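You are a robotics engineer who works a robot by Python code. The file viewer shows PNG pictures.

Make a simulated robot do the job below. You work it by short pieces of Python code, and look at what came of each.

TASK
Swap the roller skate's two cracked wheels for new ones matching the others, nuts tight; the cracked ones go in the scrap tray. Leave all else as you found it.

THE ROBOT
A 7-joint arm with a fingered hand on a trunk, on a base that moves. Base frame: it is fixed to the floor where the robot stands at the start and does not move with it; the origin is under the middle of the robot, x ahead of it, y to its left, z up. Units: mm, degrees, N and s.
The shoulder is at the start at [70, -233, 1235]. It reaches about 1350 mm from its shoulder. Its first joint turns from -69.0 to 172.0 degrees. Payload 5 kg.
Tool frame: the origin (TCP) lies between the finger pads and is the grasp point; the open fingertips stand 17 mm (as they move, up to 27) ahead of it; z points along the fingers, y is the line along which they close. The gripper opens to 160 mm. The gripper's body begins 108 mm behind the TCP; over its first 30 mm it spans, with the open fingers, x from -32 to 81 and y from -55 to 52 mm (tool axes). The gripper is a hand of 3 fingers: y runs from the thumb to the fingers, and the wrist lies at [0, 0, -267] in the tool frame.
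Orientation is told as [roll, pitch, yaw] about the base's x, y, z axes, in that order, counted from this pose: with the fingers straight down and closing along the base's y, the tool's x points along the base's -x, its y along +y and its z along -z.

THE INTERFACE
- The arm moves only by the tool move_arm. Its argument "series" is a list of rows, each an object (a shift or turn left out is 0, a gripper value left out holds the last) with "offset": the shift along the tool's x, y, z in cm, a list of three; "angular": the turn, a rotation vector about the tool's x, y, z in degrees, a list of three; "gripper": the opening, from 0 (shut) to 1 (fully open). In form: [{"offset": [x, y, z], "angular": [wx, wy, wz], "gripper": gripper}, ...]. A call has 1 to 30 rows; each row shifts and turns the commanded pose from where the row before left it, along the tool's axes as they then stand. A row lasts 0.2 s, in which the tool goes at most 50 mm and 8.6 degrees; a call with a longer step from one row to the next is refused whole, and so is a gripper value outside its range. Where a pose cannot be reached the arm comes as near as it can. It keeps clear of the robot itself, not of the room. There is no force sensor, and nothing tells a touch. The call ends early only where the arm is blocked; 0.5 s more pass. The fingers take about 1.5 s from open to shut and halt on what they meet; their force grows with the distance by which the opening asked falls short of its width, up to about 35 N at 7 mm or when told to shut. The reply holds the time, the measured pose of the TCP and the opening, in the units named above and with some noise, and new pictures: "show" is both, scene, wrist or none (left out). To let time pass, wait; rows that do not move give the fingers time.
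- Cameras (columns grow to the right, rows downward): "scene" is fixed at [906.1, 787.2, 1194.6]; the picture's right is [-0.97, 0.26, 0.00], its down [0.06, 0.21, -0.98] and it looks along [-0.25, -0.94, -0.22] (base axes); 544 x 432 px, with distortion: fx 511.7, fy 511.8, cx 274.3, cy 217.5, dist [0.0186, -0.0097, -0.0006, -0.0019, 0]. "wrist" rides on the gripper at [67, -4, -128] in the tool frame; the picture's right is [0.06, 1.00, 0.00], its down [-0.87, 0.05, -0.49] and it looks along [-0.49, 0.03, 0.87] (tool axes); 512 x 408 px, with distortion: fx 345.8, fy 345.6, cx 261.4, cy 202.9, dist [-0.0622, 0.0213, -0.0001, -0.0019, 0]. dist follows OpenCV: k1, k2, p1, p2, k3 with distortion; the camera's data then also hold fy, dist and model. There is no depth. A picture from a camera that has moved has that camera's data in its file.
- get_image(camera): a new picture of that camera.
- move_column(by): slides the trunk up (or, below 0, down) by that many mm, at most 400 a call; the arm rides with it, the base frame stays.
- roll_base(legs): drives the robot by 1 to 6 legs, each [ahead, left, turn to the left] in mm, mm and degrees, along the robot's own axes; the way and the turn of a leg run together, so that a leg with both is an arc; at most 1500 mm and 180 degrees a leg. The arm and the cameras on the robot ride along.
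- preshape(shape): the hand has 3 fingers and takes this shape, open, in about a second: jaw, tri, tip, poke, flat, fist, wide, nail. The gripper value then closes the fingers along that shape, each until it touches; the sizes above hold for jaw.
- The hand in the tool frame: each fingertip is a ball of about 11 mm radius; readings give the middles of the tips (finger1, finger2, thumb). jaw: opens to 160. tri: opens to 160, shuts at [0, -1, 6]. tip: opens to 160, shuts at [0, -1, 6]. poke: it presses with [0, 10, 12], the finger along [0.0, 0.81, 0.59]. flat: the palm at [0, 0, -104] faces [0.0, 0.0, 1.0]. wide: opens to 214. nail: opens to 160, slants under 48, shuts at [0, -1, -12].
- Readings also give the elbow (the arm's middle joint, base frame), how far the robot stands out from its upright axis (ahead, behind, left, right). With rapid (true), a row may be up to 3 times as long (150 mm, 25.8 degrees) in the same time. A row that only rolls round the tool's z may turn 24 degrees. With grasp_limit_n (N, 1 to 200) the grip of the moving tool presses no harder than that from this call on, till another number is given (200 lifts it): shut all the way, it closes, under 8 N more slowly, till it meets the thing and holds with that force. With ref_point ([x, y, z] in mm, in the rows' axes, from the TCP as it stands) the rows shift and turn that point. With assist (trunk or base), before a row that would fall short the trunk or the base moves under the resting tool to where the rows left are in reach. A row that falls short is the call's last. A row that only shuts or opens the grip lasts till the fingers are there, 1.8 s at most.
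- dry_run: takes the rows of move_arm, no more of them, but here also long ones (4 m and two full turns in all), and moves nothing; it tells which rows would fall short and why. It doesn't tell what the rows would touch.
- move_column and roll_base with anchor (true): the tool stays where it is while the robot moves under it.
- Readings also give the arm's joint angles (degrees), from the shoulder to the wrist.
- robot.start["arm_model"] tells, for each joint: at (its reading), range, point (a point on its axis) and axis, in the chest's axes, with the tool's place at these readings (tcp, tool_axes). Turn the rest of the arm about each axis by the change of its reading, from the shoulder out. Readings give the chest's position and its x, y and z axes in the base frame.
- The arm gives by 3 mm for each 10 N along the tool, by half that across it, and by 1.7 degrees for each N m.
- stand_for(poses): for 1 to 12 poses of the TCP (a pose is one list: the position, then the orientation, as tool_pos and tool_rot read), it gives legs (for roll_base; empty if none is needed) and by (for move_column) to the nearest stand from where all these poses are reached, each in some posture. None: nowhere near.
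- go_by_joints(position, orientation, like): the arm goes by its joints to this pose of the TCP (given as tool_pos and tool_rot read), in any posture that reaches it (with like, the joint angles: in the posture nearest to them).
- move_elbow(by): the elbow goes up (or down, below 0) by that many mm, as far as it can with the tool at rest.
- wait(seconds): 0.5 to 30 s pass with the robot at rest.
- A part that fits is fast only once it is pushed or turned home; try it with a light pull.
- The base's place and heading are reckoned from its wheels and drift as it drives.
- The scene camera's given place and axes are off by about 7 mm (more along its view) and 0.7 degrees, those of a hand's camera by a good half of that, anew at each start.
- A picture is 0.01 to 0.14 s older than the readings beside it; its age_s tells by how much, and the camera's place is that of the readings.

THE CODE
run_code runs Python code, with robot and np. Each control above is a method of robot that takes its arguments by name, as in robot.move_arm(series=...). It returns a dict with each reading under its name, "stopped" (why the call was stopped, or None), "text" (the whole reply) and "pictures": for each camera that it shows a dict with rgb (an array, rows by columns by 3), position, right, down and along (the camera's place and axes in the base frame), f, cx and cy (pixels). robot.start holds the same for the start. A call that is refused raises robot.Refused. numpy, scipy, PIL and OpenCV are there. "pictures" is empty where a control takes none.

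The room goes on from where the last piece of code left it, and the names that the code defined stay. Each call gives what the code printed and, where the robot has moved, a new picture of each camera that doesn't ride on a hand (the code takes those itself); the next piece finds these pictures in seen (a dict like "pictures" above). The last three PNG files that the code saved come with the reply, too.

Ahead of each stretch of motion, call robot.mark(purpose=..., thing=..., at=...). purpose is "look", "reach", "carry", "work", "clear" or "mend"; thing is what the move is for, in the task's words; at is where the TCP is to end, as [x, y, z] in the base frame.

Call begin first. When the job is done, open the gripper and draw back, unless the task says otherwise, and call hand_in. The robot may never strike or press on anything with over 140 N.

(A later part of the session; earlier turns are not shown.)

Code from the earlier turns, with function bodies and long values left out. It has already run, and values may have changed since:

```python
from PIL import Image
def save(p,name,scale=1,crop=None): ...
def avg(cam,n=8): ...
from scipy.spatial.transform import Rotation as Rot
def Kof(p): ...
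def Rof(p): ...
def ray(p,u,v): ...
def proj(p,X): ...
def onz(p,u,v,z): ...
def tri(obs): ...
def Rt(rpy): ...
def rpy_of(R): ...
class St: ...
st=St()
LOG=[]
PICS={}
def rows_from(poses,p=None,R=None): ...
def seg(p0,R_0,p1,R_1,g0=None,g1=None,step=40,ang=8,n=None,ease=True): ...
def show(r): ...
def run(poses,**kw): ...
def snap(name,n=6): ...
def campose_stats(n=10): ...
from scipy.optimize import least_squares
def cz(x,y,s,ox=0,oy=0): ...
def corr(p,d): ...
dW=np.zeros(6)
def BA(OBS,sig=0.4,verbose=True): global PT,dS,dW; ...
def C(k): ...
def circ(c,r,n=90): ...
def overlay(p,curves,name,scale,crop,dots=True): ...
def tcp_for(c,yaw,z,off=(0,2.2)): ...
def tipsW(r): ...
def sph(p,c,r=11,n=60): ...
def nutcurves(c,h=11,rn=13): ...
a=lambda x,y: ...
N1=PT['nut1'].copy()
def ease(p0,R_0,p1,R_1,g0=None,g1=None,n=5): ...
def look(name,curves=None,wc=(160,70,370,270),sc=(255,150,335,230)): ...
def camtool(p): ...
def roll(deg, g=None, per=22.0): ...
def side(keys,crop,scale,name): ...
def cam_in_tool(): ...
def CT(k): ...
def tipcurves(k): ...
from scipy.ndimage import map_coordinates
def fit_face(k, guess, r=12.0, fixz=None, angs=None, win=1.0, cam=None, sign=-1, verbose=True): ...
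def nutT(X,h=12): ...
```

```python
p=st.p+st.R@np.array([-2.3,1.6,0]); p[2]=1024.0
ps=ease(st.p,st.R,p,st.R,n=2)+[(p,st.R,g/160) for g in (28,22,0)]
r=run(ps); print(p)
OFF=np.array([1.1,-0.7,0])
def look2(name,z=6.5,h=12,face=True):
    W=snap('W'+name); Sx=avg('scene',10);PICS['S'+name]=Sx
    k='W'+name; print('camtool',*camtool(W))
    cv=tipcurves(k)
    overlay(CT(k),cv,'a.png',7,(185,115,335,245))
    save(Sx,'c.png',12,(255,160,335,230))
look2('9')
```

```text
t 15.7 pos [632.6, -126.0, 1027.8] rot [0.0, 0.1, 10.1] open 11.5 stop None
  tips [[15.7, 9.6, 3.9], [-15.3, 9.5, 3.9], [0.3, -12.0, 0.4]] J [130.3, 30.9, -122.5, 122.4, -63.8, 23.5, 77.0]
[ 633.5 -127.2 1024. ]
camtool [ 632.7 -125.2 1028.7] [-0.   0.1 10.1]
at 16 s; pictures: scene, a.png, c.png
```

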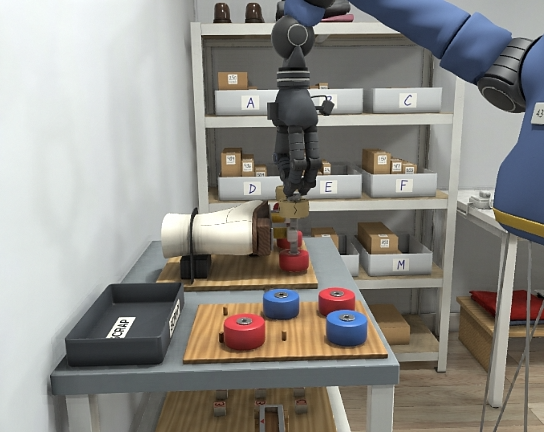

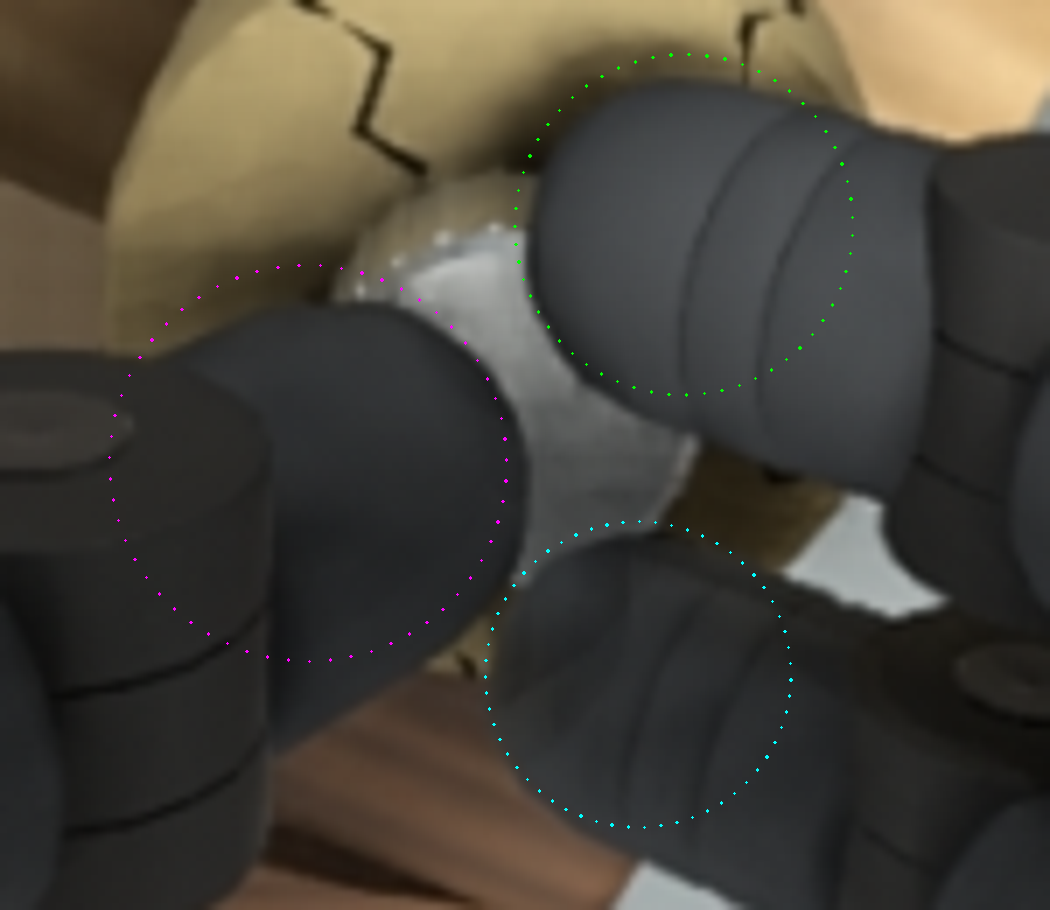

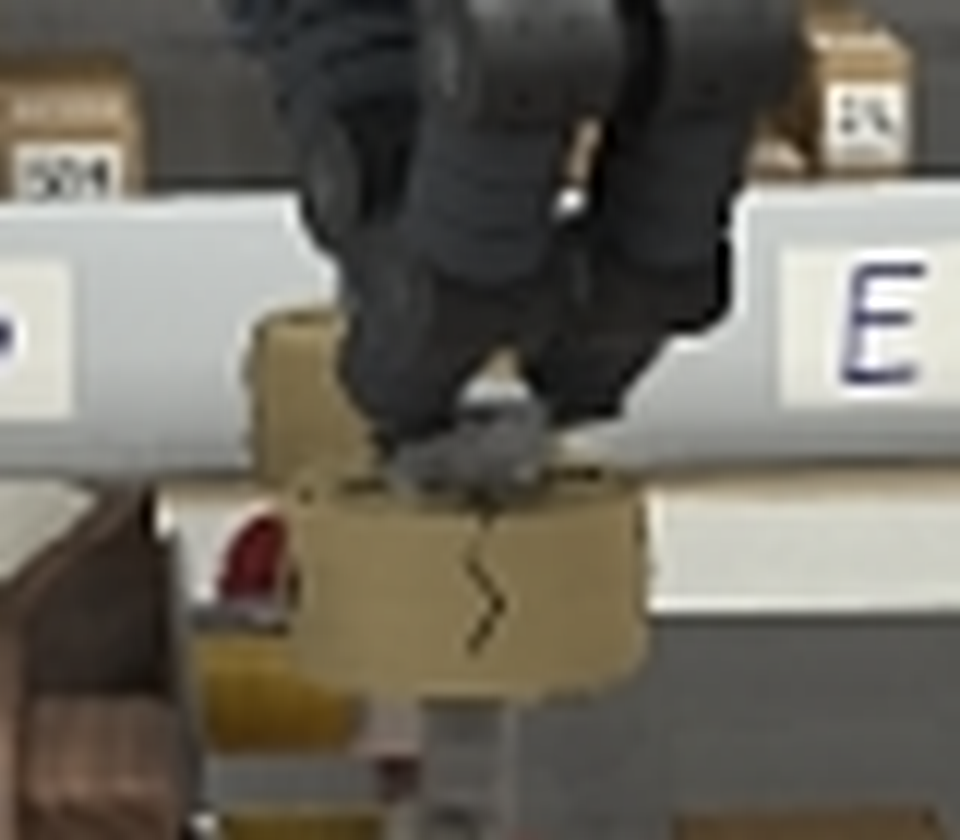

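```python
def side(keys,crop,scale,name,gamma=1.0,cols=None):
    ims=[Image.fromarray((255*(PICS[k]['rgb']/255.)**gamma).astype(np.uint8)).crop(crop) for k in keys]
    w,h=int(ims[0].width*scale),int(ims[0].height*scale); cols=cols or len(ims); rows=-(-len(ims)//cols)
    o=Image.new('RGB',(w*cols,h*rows))
    for i,im in enumerate(ims): o.paste(im.resize((w,h),Image.BICUBIC),((i%cols)*w,(i//cols)*h))
    o.save(name)
side(['S2','S4','S5','S6'],(262,160,326,212),11,'a.png',0.55,2)
side(['W3','W4','W5','W6'],(150,110,400,260),3,'b.png',0.55,2)
side(['S0'],(375,20,515,115),9,'c.png',0.55)
```

```text
at 16 s; pictures: a.png, b.png, c.png
```

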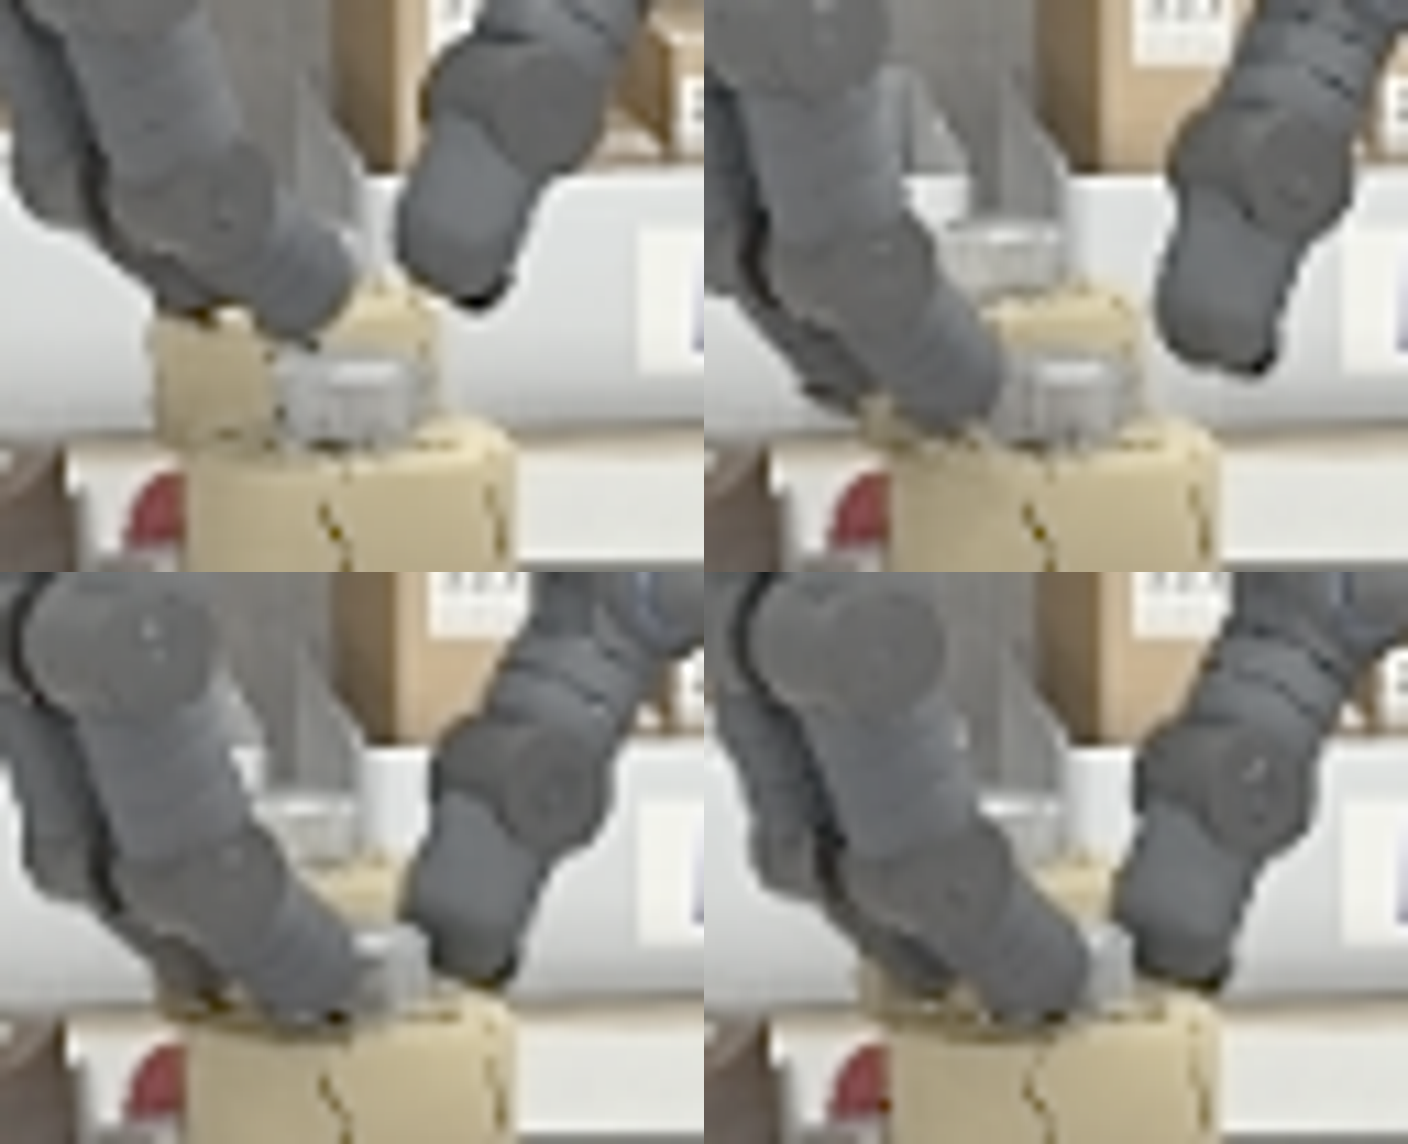

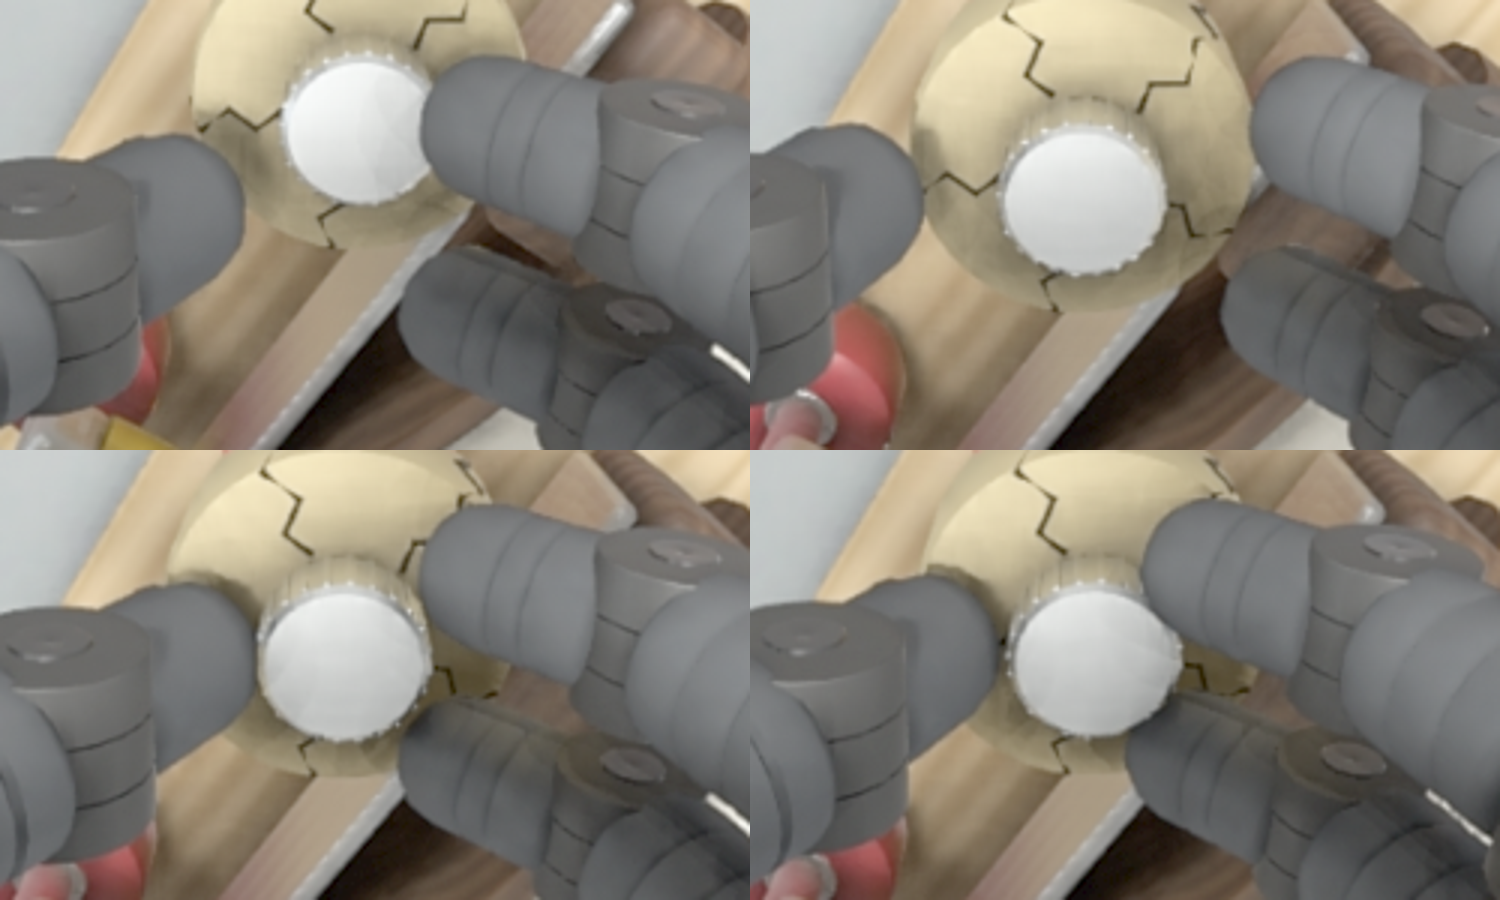

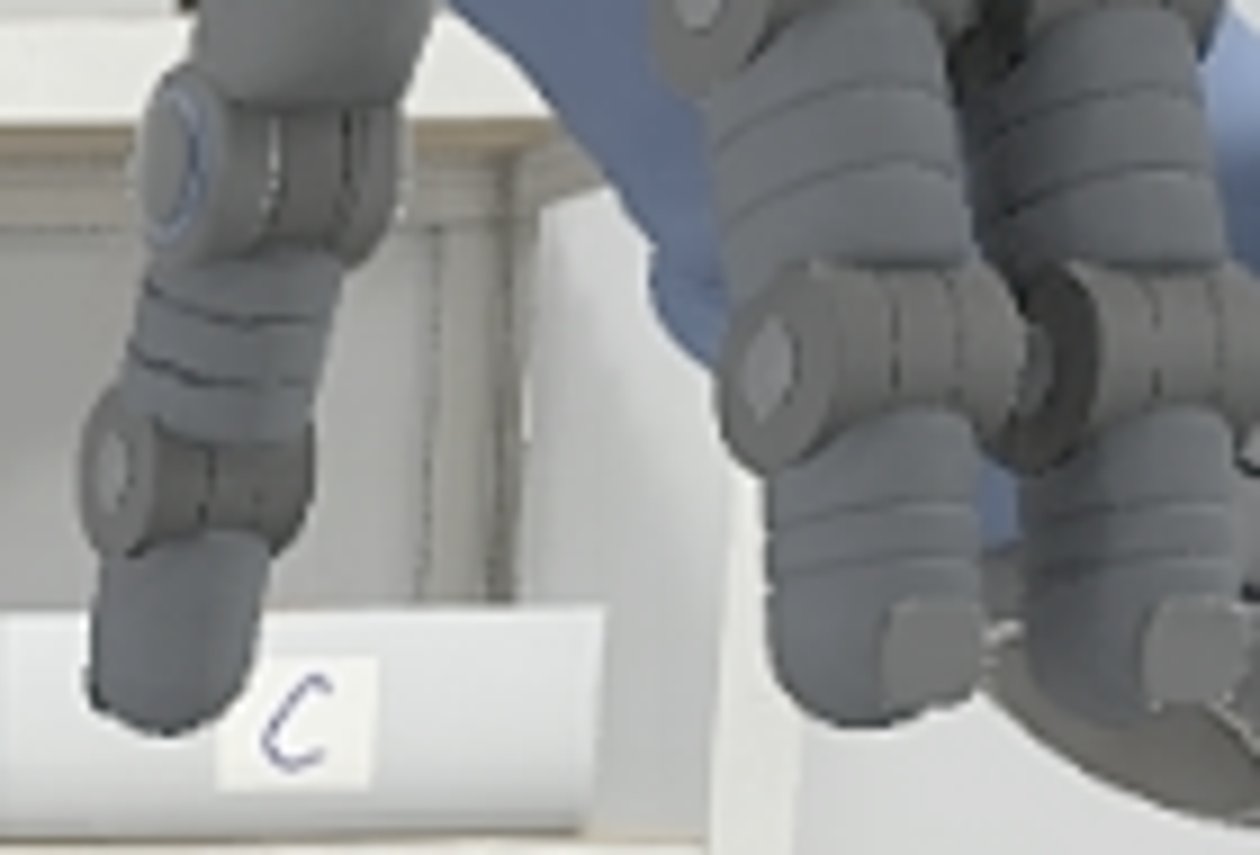

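```python
robot.mark(purpose='mend',thing='grip on the near nut',at=[633,-128,1020])
p=st.p.copy(); p[2]=1042
r=run(ease(st.p,st.R,p,st.R,g1=34/160,n=2))
r=robot.preshape(shape='nail'); st.last=r; show(r)
gs=np.linspace(1,36/160,9)[1:]
rows=[{'angular':[0,0,88/8],'gripper':float(g)} for g in gs]
r=robot.move_arm(series=rows); st.last=r; st.R=st.R@Rot.from_rotvec([0,0,88],degrees=True).as_matrix(); show(r)
look2('10')
side(['S10'],(255,145,335,220),12,'c.png',0.6)
overlay(CT('W10'),tipcurves('W10'),'a.png',4,(130,70,400,300))
```

```text
t 16.6 pos [632.9, -126.3, 1040.7] rot [0.0, 0.1, 10.1] open 34.2 stop None
  tips [[15.2, 27.7, 6.4], [-14.7, 27.8, 6.9], [-0.7, -30.9, 5.0]] J [131.1, 31.1, -122.0, 122.2, -64.5, 24.6, 76.7]
t 17.5 pos [633.1, -126.3, 1040.6] rot [0.1, 0.2, 10.2] open 159.5 stop None
  tips [[14.9, 89.2, 6.5], [-15.6, 88.8, 6.9], [-0.5, -90.6, 6.4]] J [131.1, 31.1, -121.9, 122.2, -64.5, 24.6, 76.7]
t 19.6 pos [633.7, -126.9, 1040.6] rot [-0.1, 0.0, -78.2] open 51.5 stop None
  tips [[14.5, 31.0, -11.2], [-14.8, 30.8, -11.1], [0.0, -43.3, 0.6]] J [127.5, 32.7, -116.9, 121.9, -69.4, 23.5, 164.1]
camtool [ 633.4 -125.5 1040. ] [ -0.3  -0.  -77.8]
at 20 s; pictures: scene, c.png, a.png
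```

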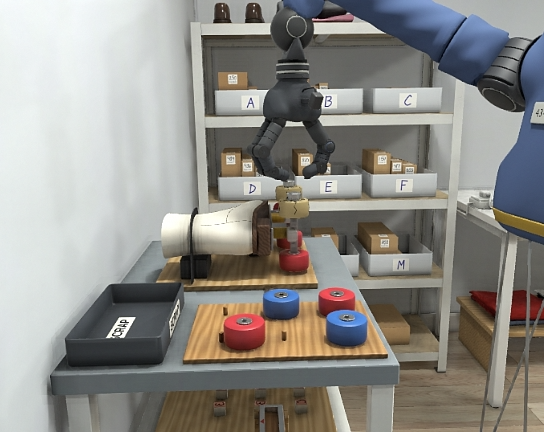

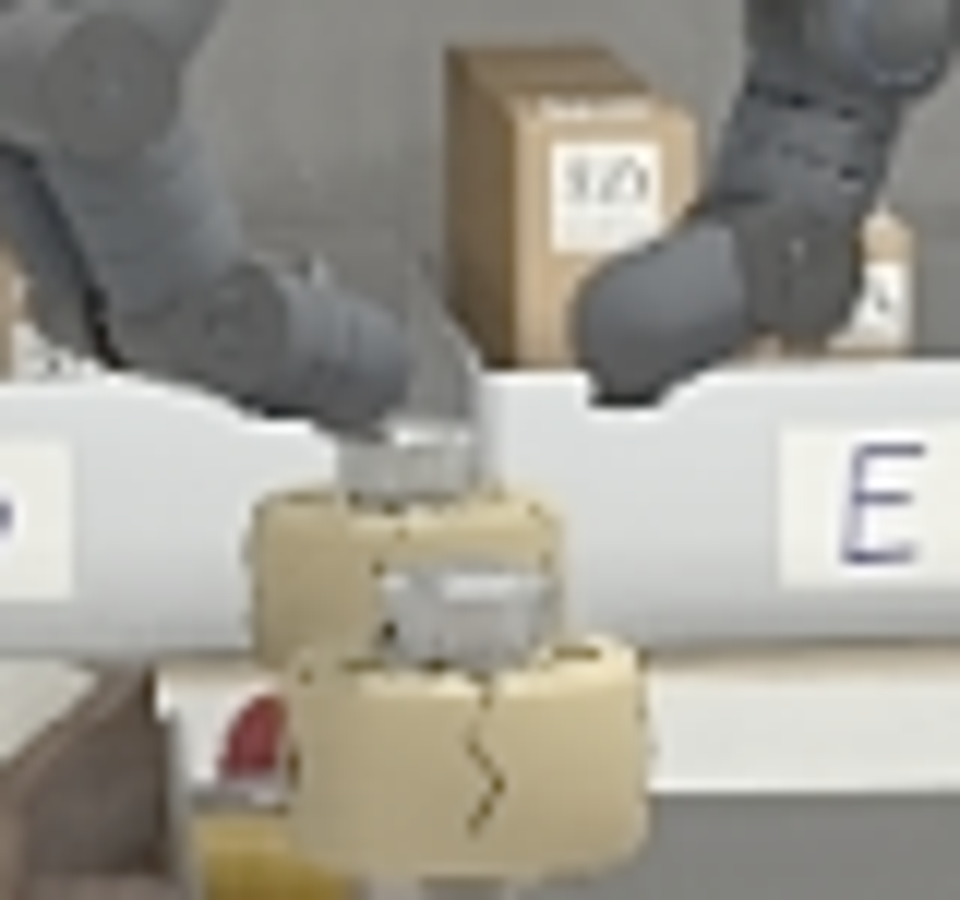

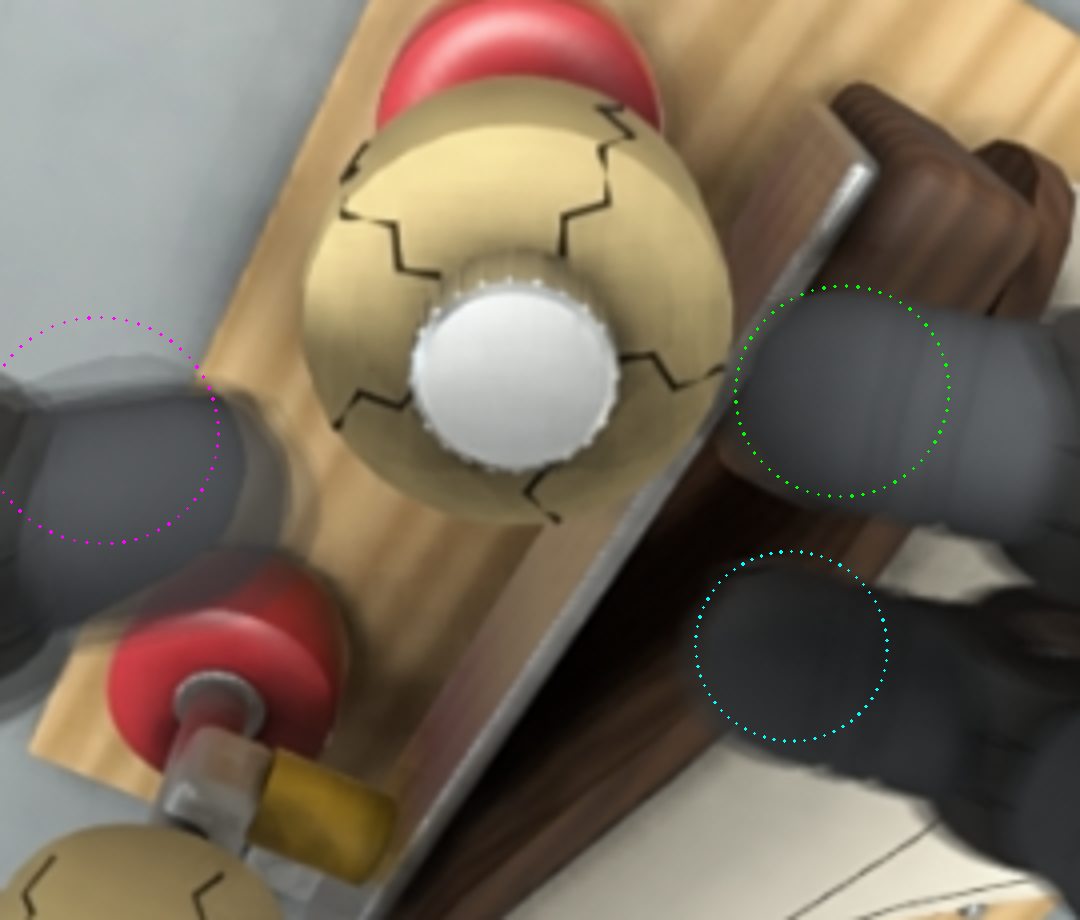

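```python
look2('10')
side(['S10'],(255,145,335,220),12,'c.png',0.6)
k='W10'
X=onz(CT(k),*cz(516,380,4,130,70),25.0); X=fit_face(k,X,r=11.7,win=0.9)
X2=fit_face(k,X,r=11.7,fixz=25.0,win=0.9)
overlay(CT(k),nutT(X2),'a.png',4,(130,70,400,300))
for k,(u,v),z in [('W4',(507,537),12.5),('W8',(507,587),4.8)]:
    X=onz(CT(k),*cz(u,v,5,160,70),z); X=fit_face(k,X,r=11.7,win=.9); X=fit_face(k,X,r=11.7,fixz=z,win=.9)
    R=Rt(PICS[k]['tool_rot']); print('world',(PICS[k]['tool_pos']+camtool(PICS[k])[0])/2+R@(X+OFF), 'cmdframe',PICS[k]['cmd'][0]+R@(X+OFF))
k='W10';R=Rt(PICS[k]['tool_rot']); print('world',(PICS[k]['tool_pos']+camtool(PICS[k])[0])/2+R@(X2+OFF),'cmdframe',st.p+R@(X2+OFF))
```

```text
camtool [ 633.4 -125.6 1040. ] [ -0.3  -0.  -77.8]
W10 [-0.01, 0.94, 20.32] 51 0.33
W10 [-2.23, 1.06, 25.0] 51 0.31
W4 [0.16, 1.91, 5.79] 58 0.33
W4 [-3.16, 1.58, 12.5] 53 0.25
world [ 634.1 -127.9 1015.6] cmdframe [ 634.2 -129.4 1015.7]
W8 [-3.23, 1.75, 2.43] 59 0.25
W8 [-4.32, 1.81, 4.8] 58 0.23
world [ 632.6 -126.9 1015.5] cmdframe [ 634.5 -127.6 1016. ]
world [ 634.1 -127.3 1015.3] cmdframe [ 634.  -128.3 1017. ]
at 20 s; pictures: c.png, a.png
```

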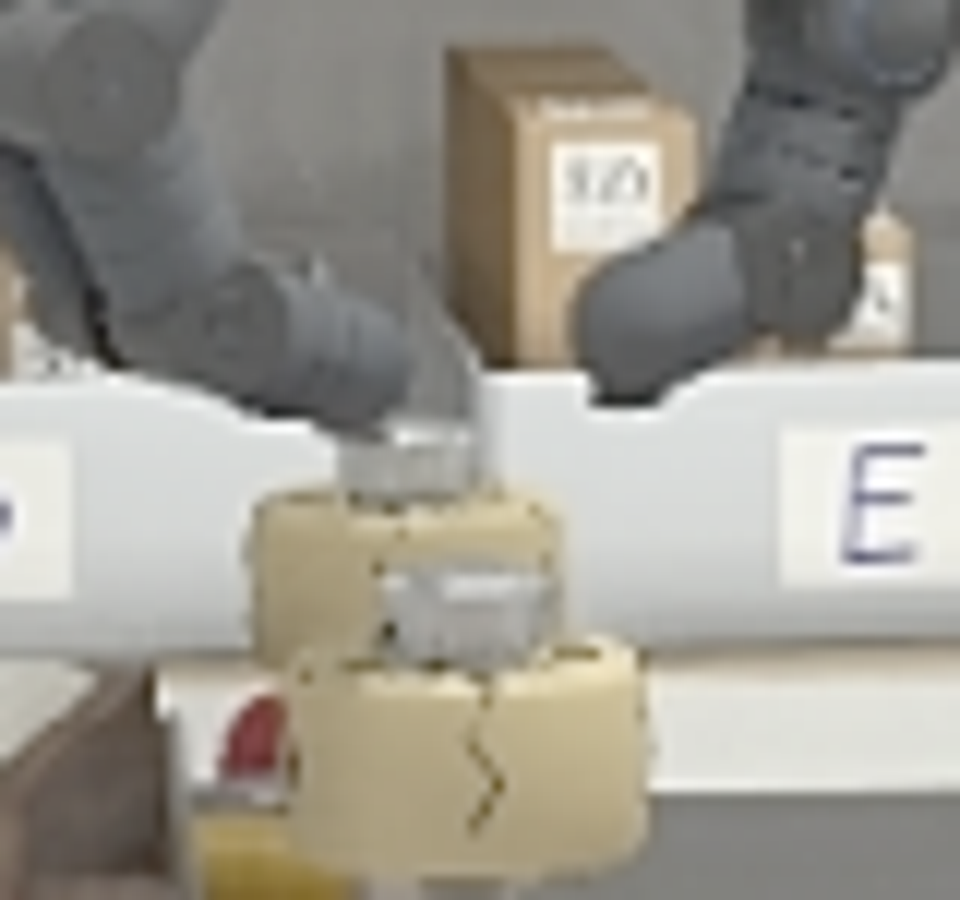

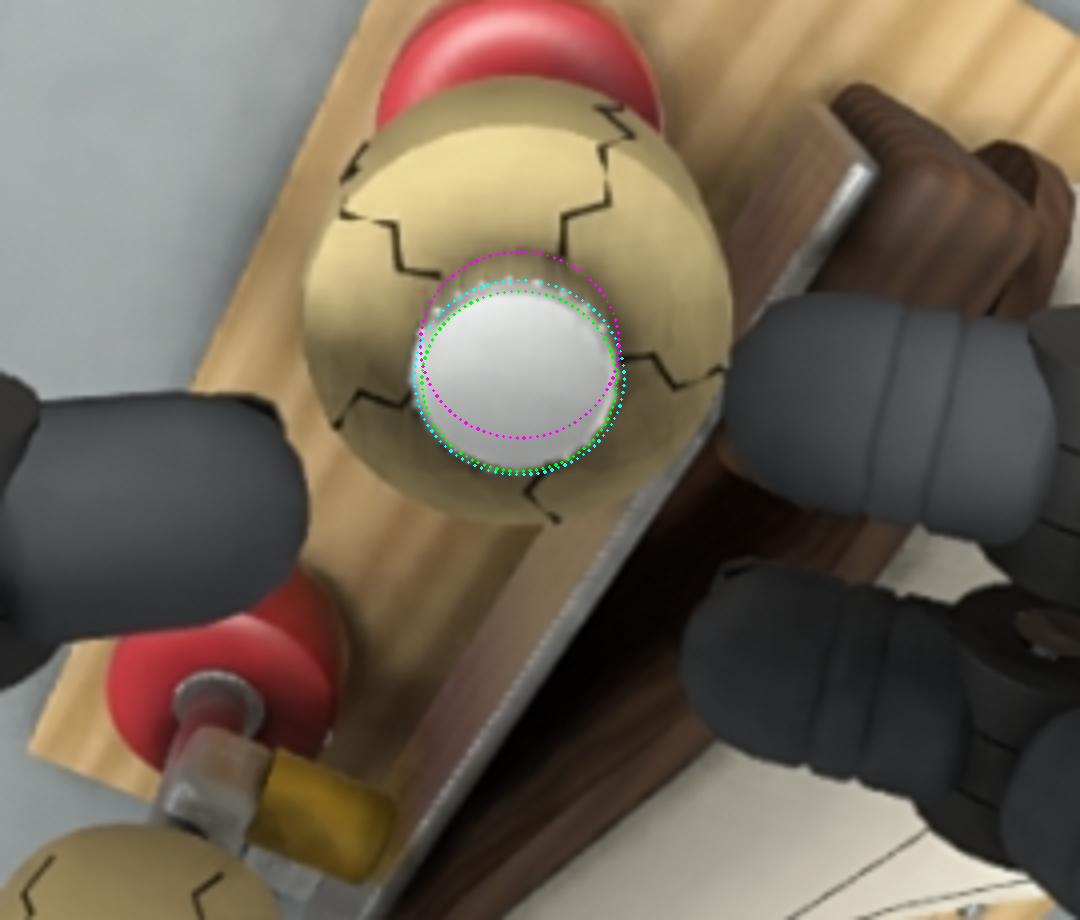

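```python
p=np.array([633.3,-128.0,1005.5])
r=run(ease(st.p,st.R,p,st.R,g1=33/160,n=5))
look2('11')
side(['S11'],(255,150,335,225),12,'c.png',0.6)
overlay(CT('W11'),tipcurves('W11'),'a.png',5,(160,100,380,290))
```

```text
t 21.9 pos [631.7, -127.9, 1006.8] rot [-0.1, -0.1, -77.9] open 32.1 stop None
  tips [[15.4, 27.9, -11.7], [-15.5, 26.8, -11.0], [-0.3, -28.1, -12.8]] J [124.5, 32.8, -117.6, 122.7, -68.5, 19.8, 164.5]
camtool [ 632.8 -126.7 1005.4] [ -0.2   0.1 -77.9]
at 22 s; pictures: scene, c.png, a.png
```

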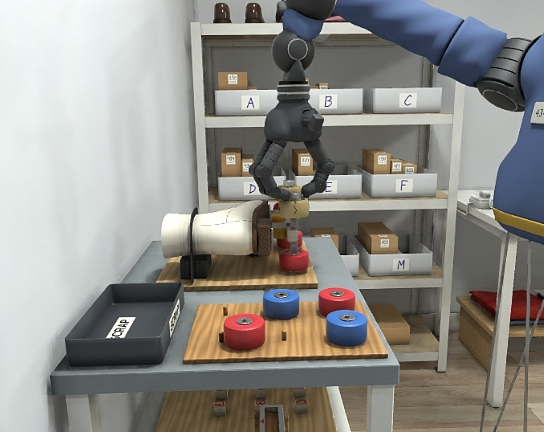

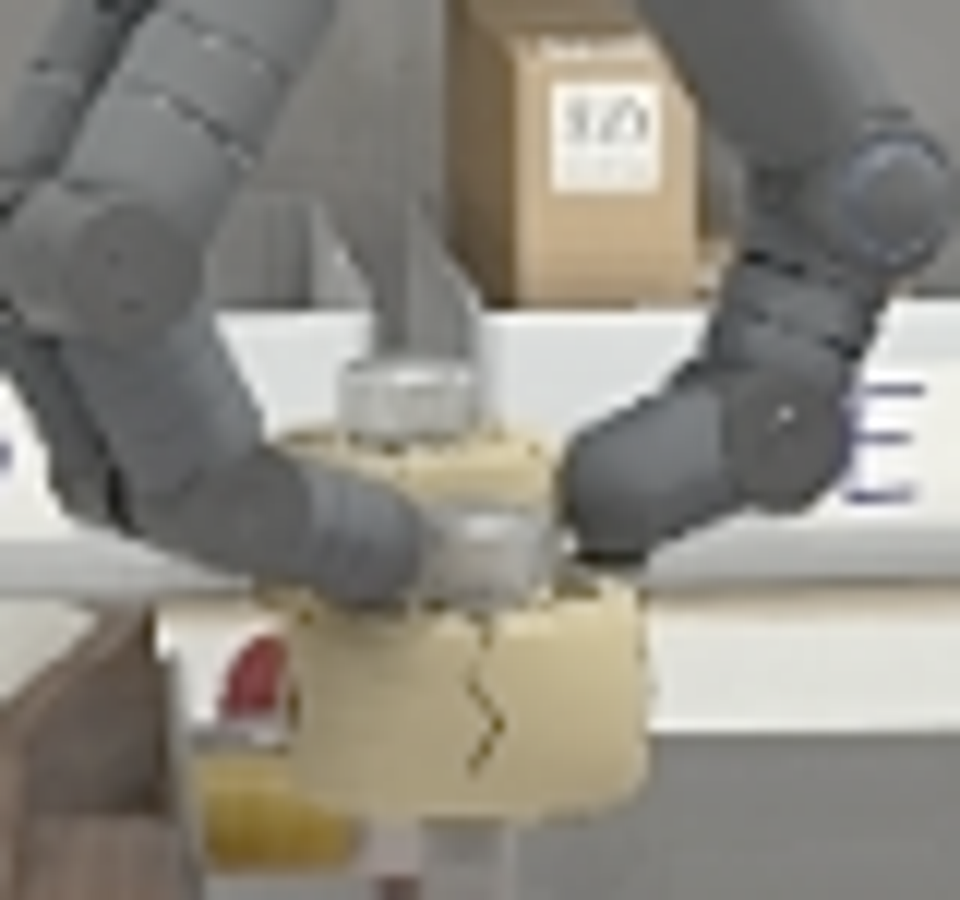

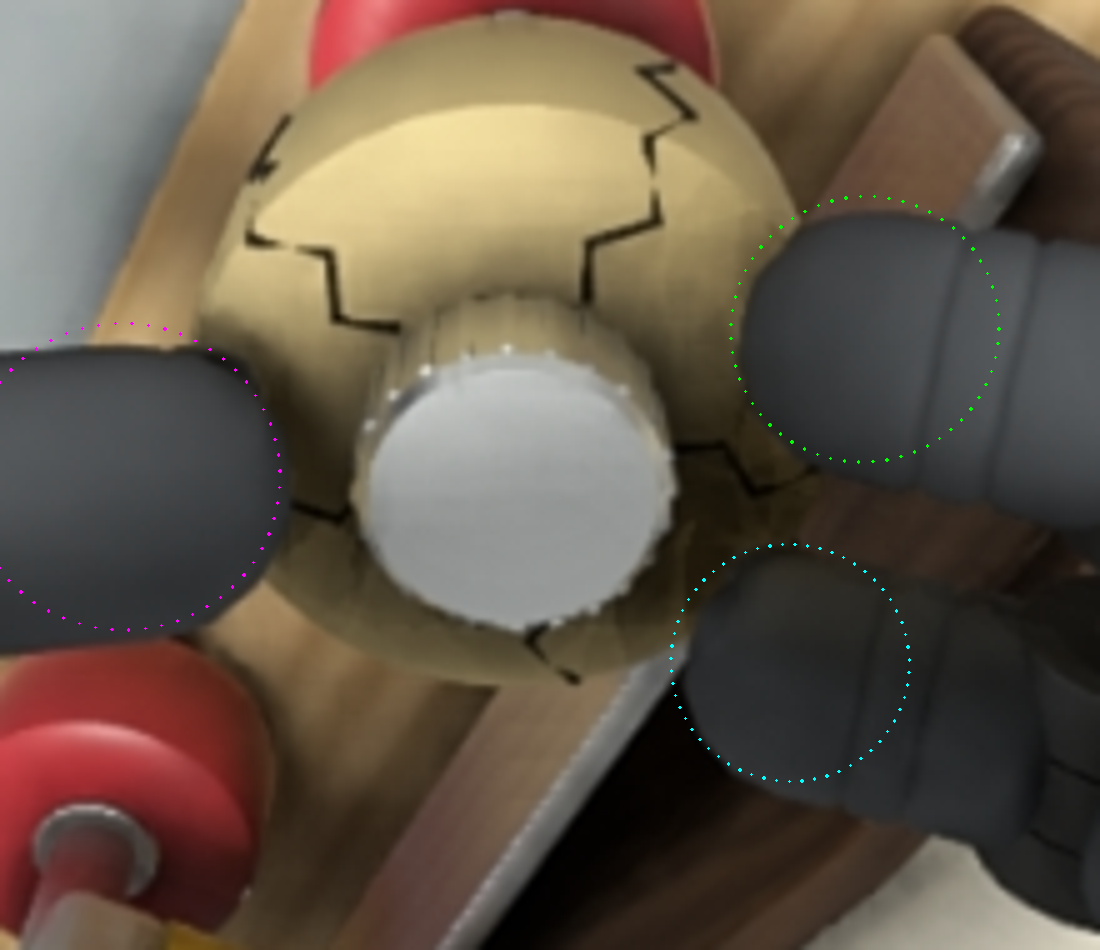

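```python
p=np.array([633.6,-128.2,1002.0])
r=run([(p,st.R,28/160),(p,st.R,0.0)])
look2('12')
side(['S12'],(255,150,335,225),12,'c.png',0.6)
overlay(CT('W12'),tipcurves('W12'),'a.png',5,(160,100,380,290))
```

```text
t 23.0 pos [633.6, -127.9, 1000.7] rot [-0.1, 0.0, -77.9] open 17.3 stop None
  tips [[15.0, 15.2, -11.5], [-15.0, 14.7, -12.4], [-0.2, -25.0, -14.0]] J [124.7, 32.6, -118.2, 122.5, -67.8, 19.8, 164.4]
camtool [ 633.8 -127.2 1001.4] [ -0.1   0.1 -77.9]
at 23 s; pictures: scene, c.png, a.png
```

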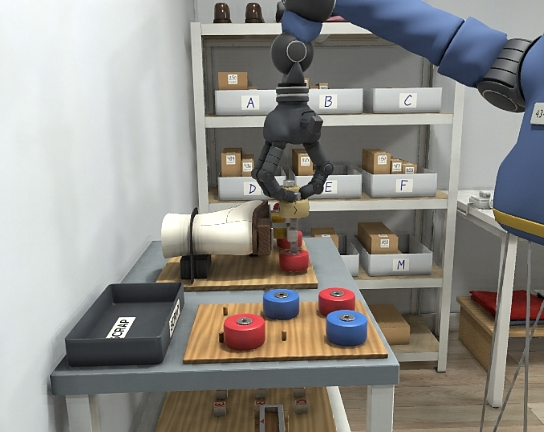

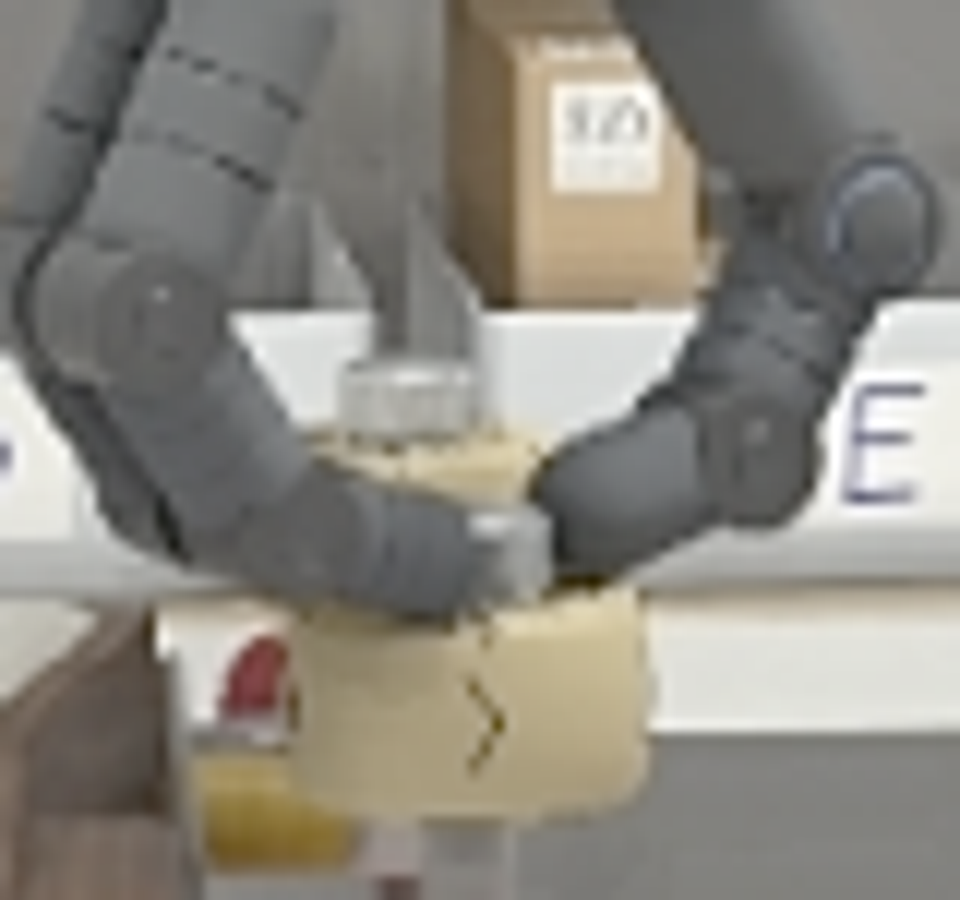

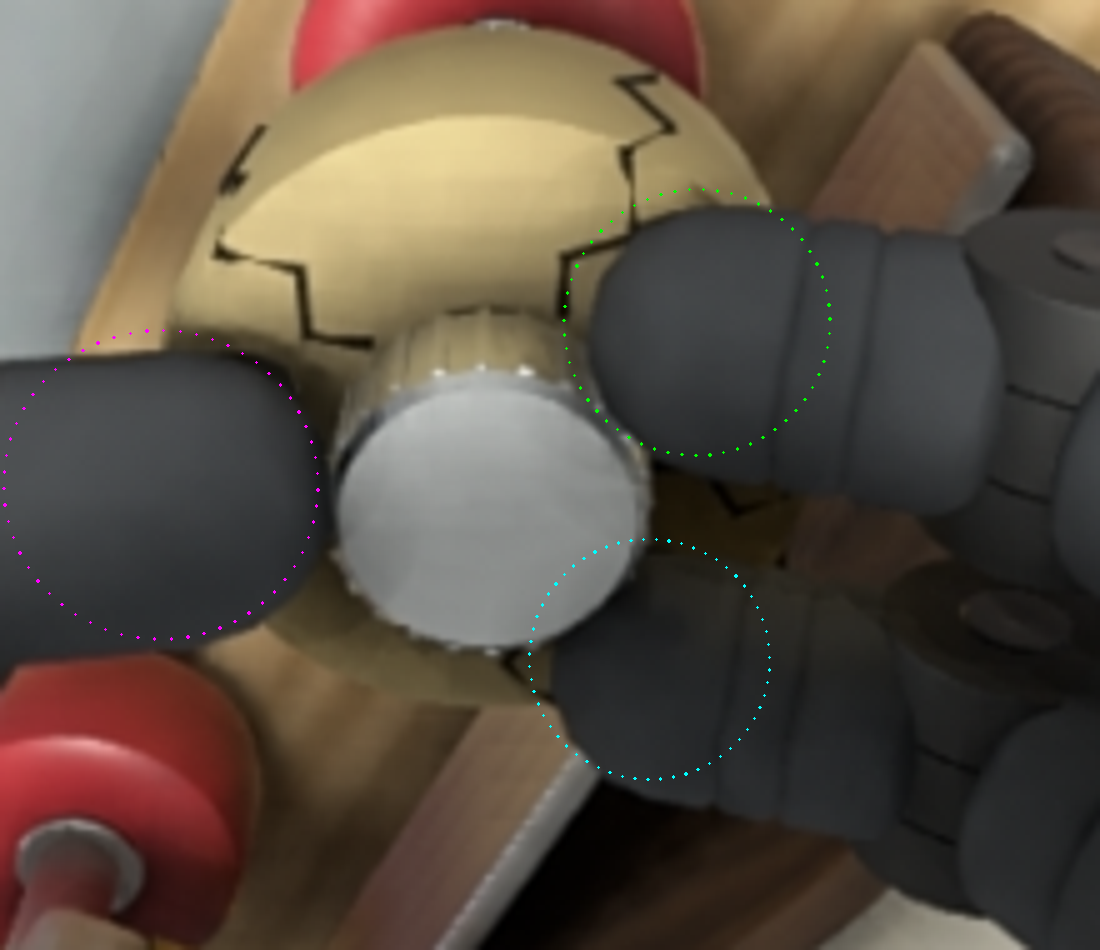

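```python
robot.mark(purpose='work',thing='unscrew the nut of the near cracked wheel',at=[633,-128,1002])
r=roll(22.5,per=8)
look2('13')
side(['W12','W13'],(205,140,310,245),7,'a.png',0.8)
side(['S12','S13'],(265,170,325,225),12,'c.png',0.6)
```

```text
t 24.0 pos [633.8, -128.2, 1001.6] rot [0.3, 0.0, -55.9] open 10.1 stop None
  tips [[14.2, 12.5, -13.0], [-14.9, 12.0, -12.2], [0.6, -21.6, -13.7]] J [125.5, 32.5, -119.2, 122.8, -66.7, 19.6, 142.6]
camtool [ 633.8 -127.4 1002. ] [  0.4  -0.  -55.9]
at 24 s; pictures: scene, a.png, c.png
```

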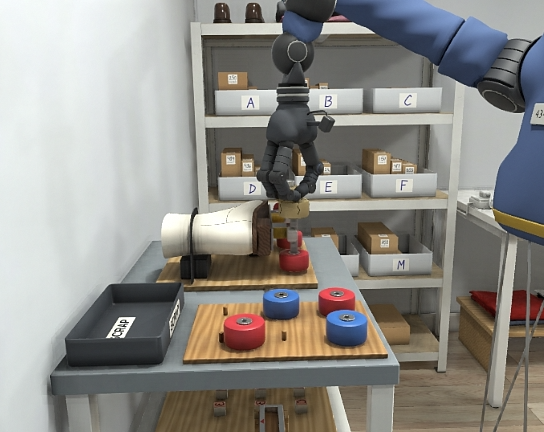

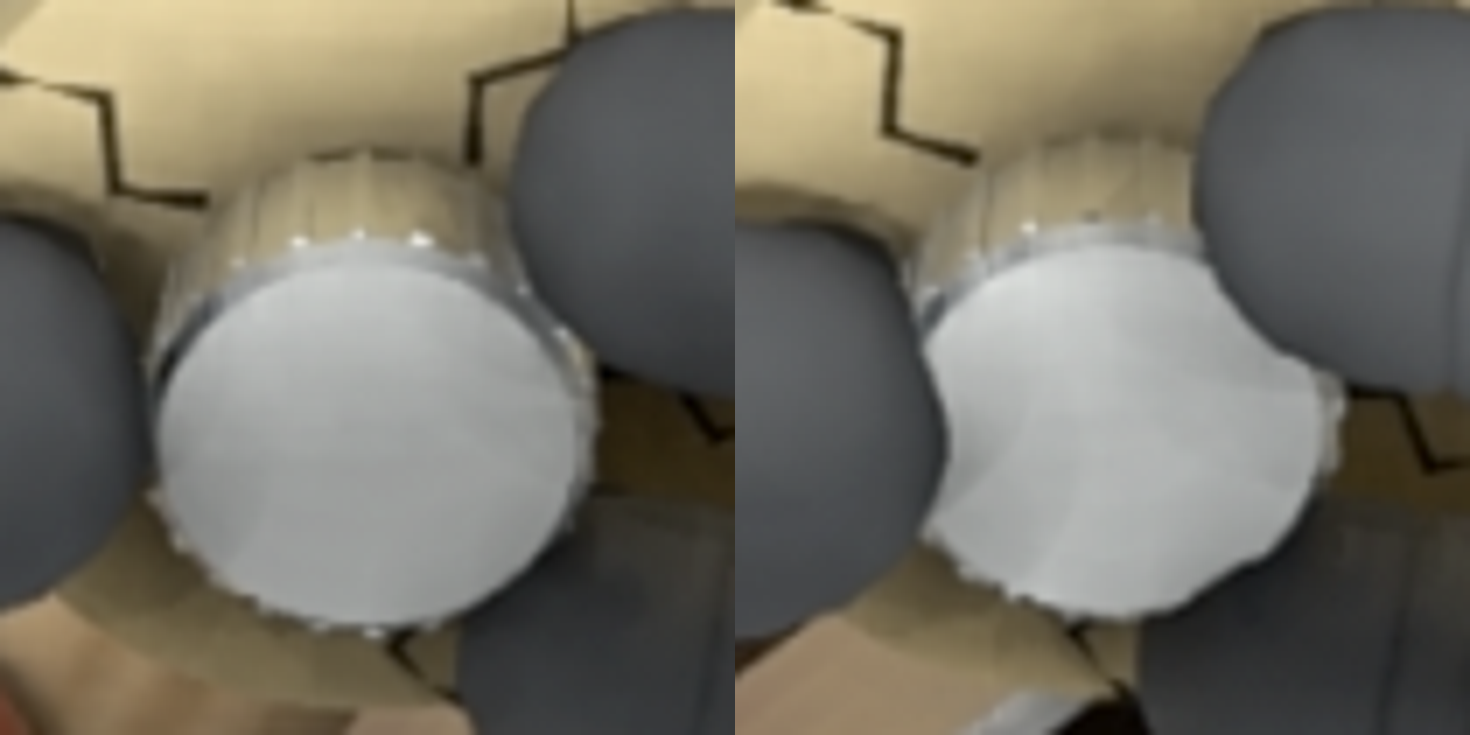

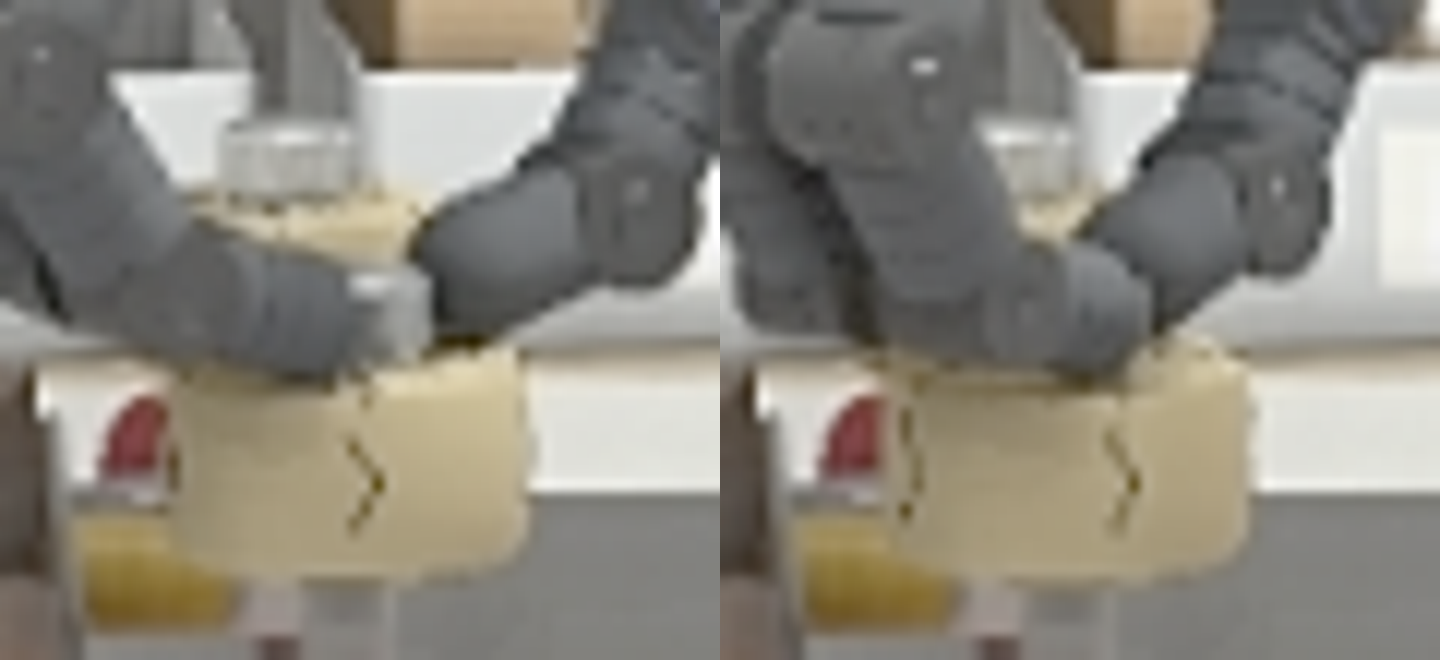

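```python
r=roll(37.5,per=10)
look2('14')
side(['W13','W14'],(205,140,310,245),7,'a.png',0.8)
side(['S13','S14'],(265,170,325,225),12,'c.png',0.6)
```

```text
t 25.2 pos [633.8, -127.8, 1001.9] rot [0.5, -0.2, -17.8] open 9.6 stop None
  tips [[14.2, 12.5, -13.0], [-14.9, 12.0, -12.2], [0.6, -21.6, -13.7]] J [127.1, 31.9, -121.4, 123.1, -64.5, 19.9, 104.9]
camtool [ 633.  -127.9 1002.8] [  0.5  -0.2 -17.6]
at 25 s; pictures: scene, a.png, c.png
```

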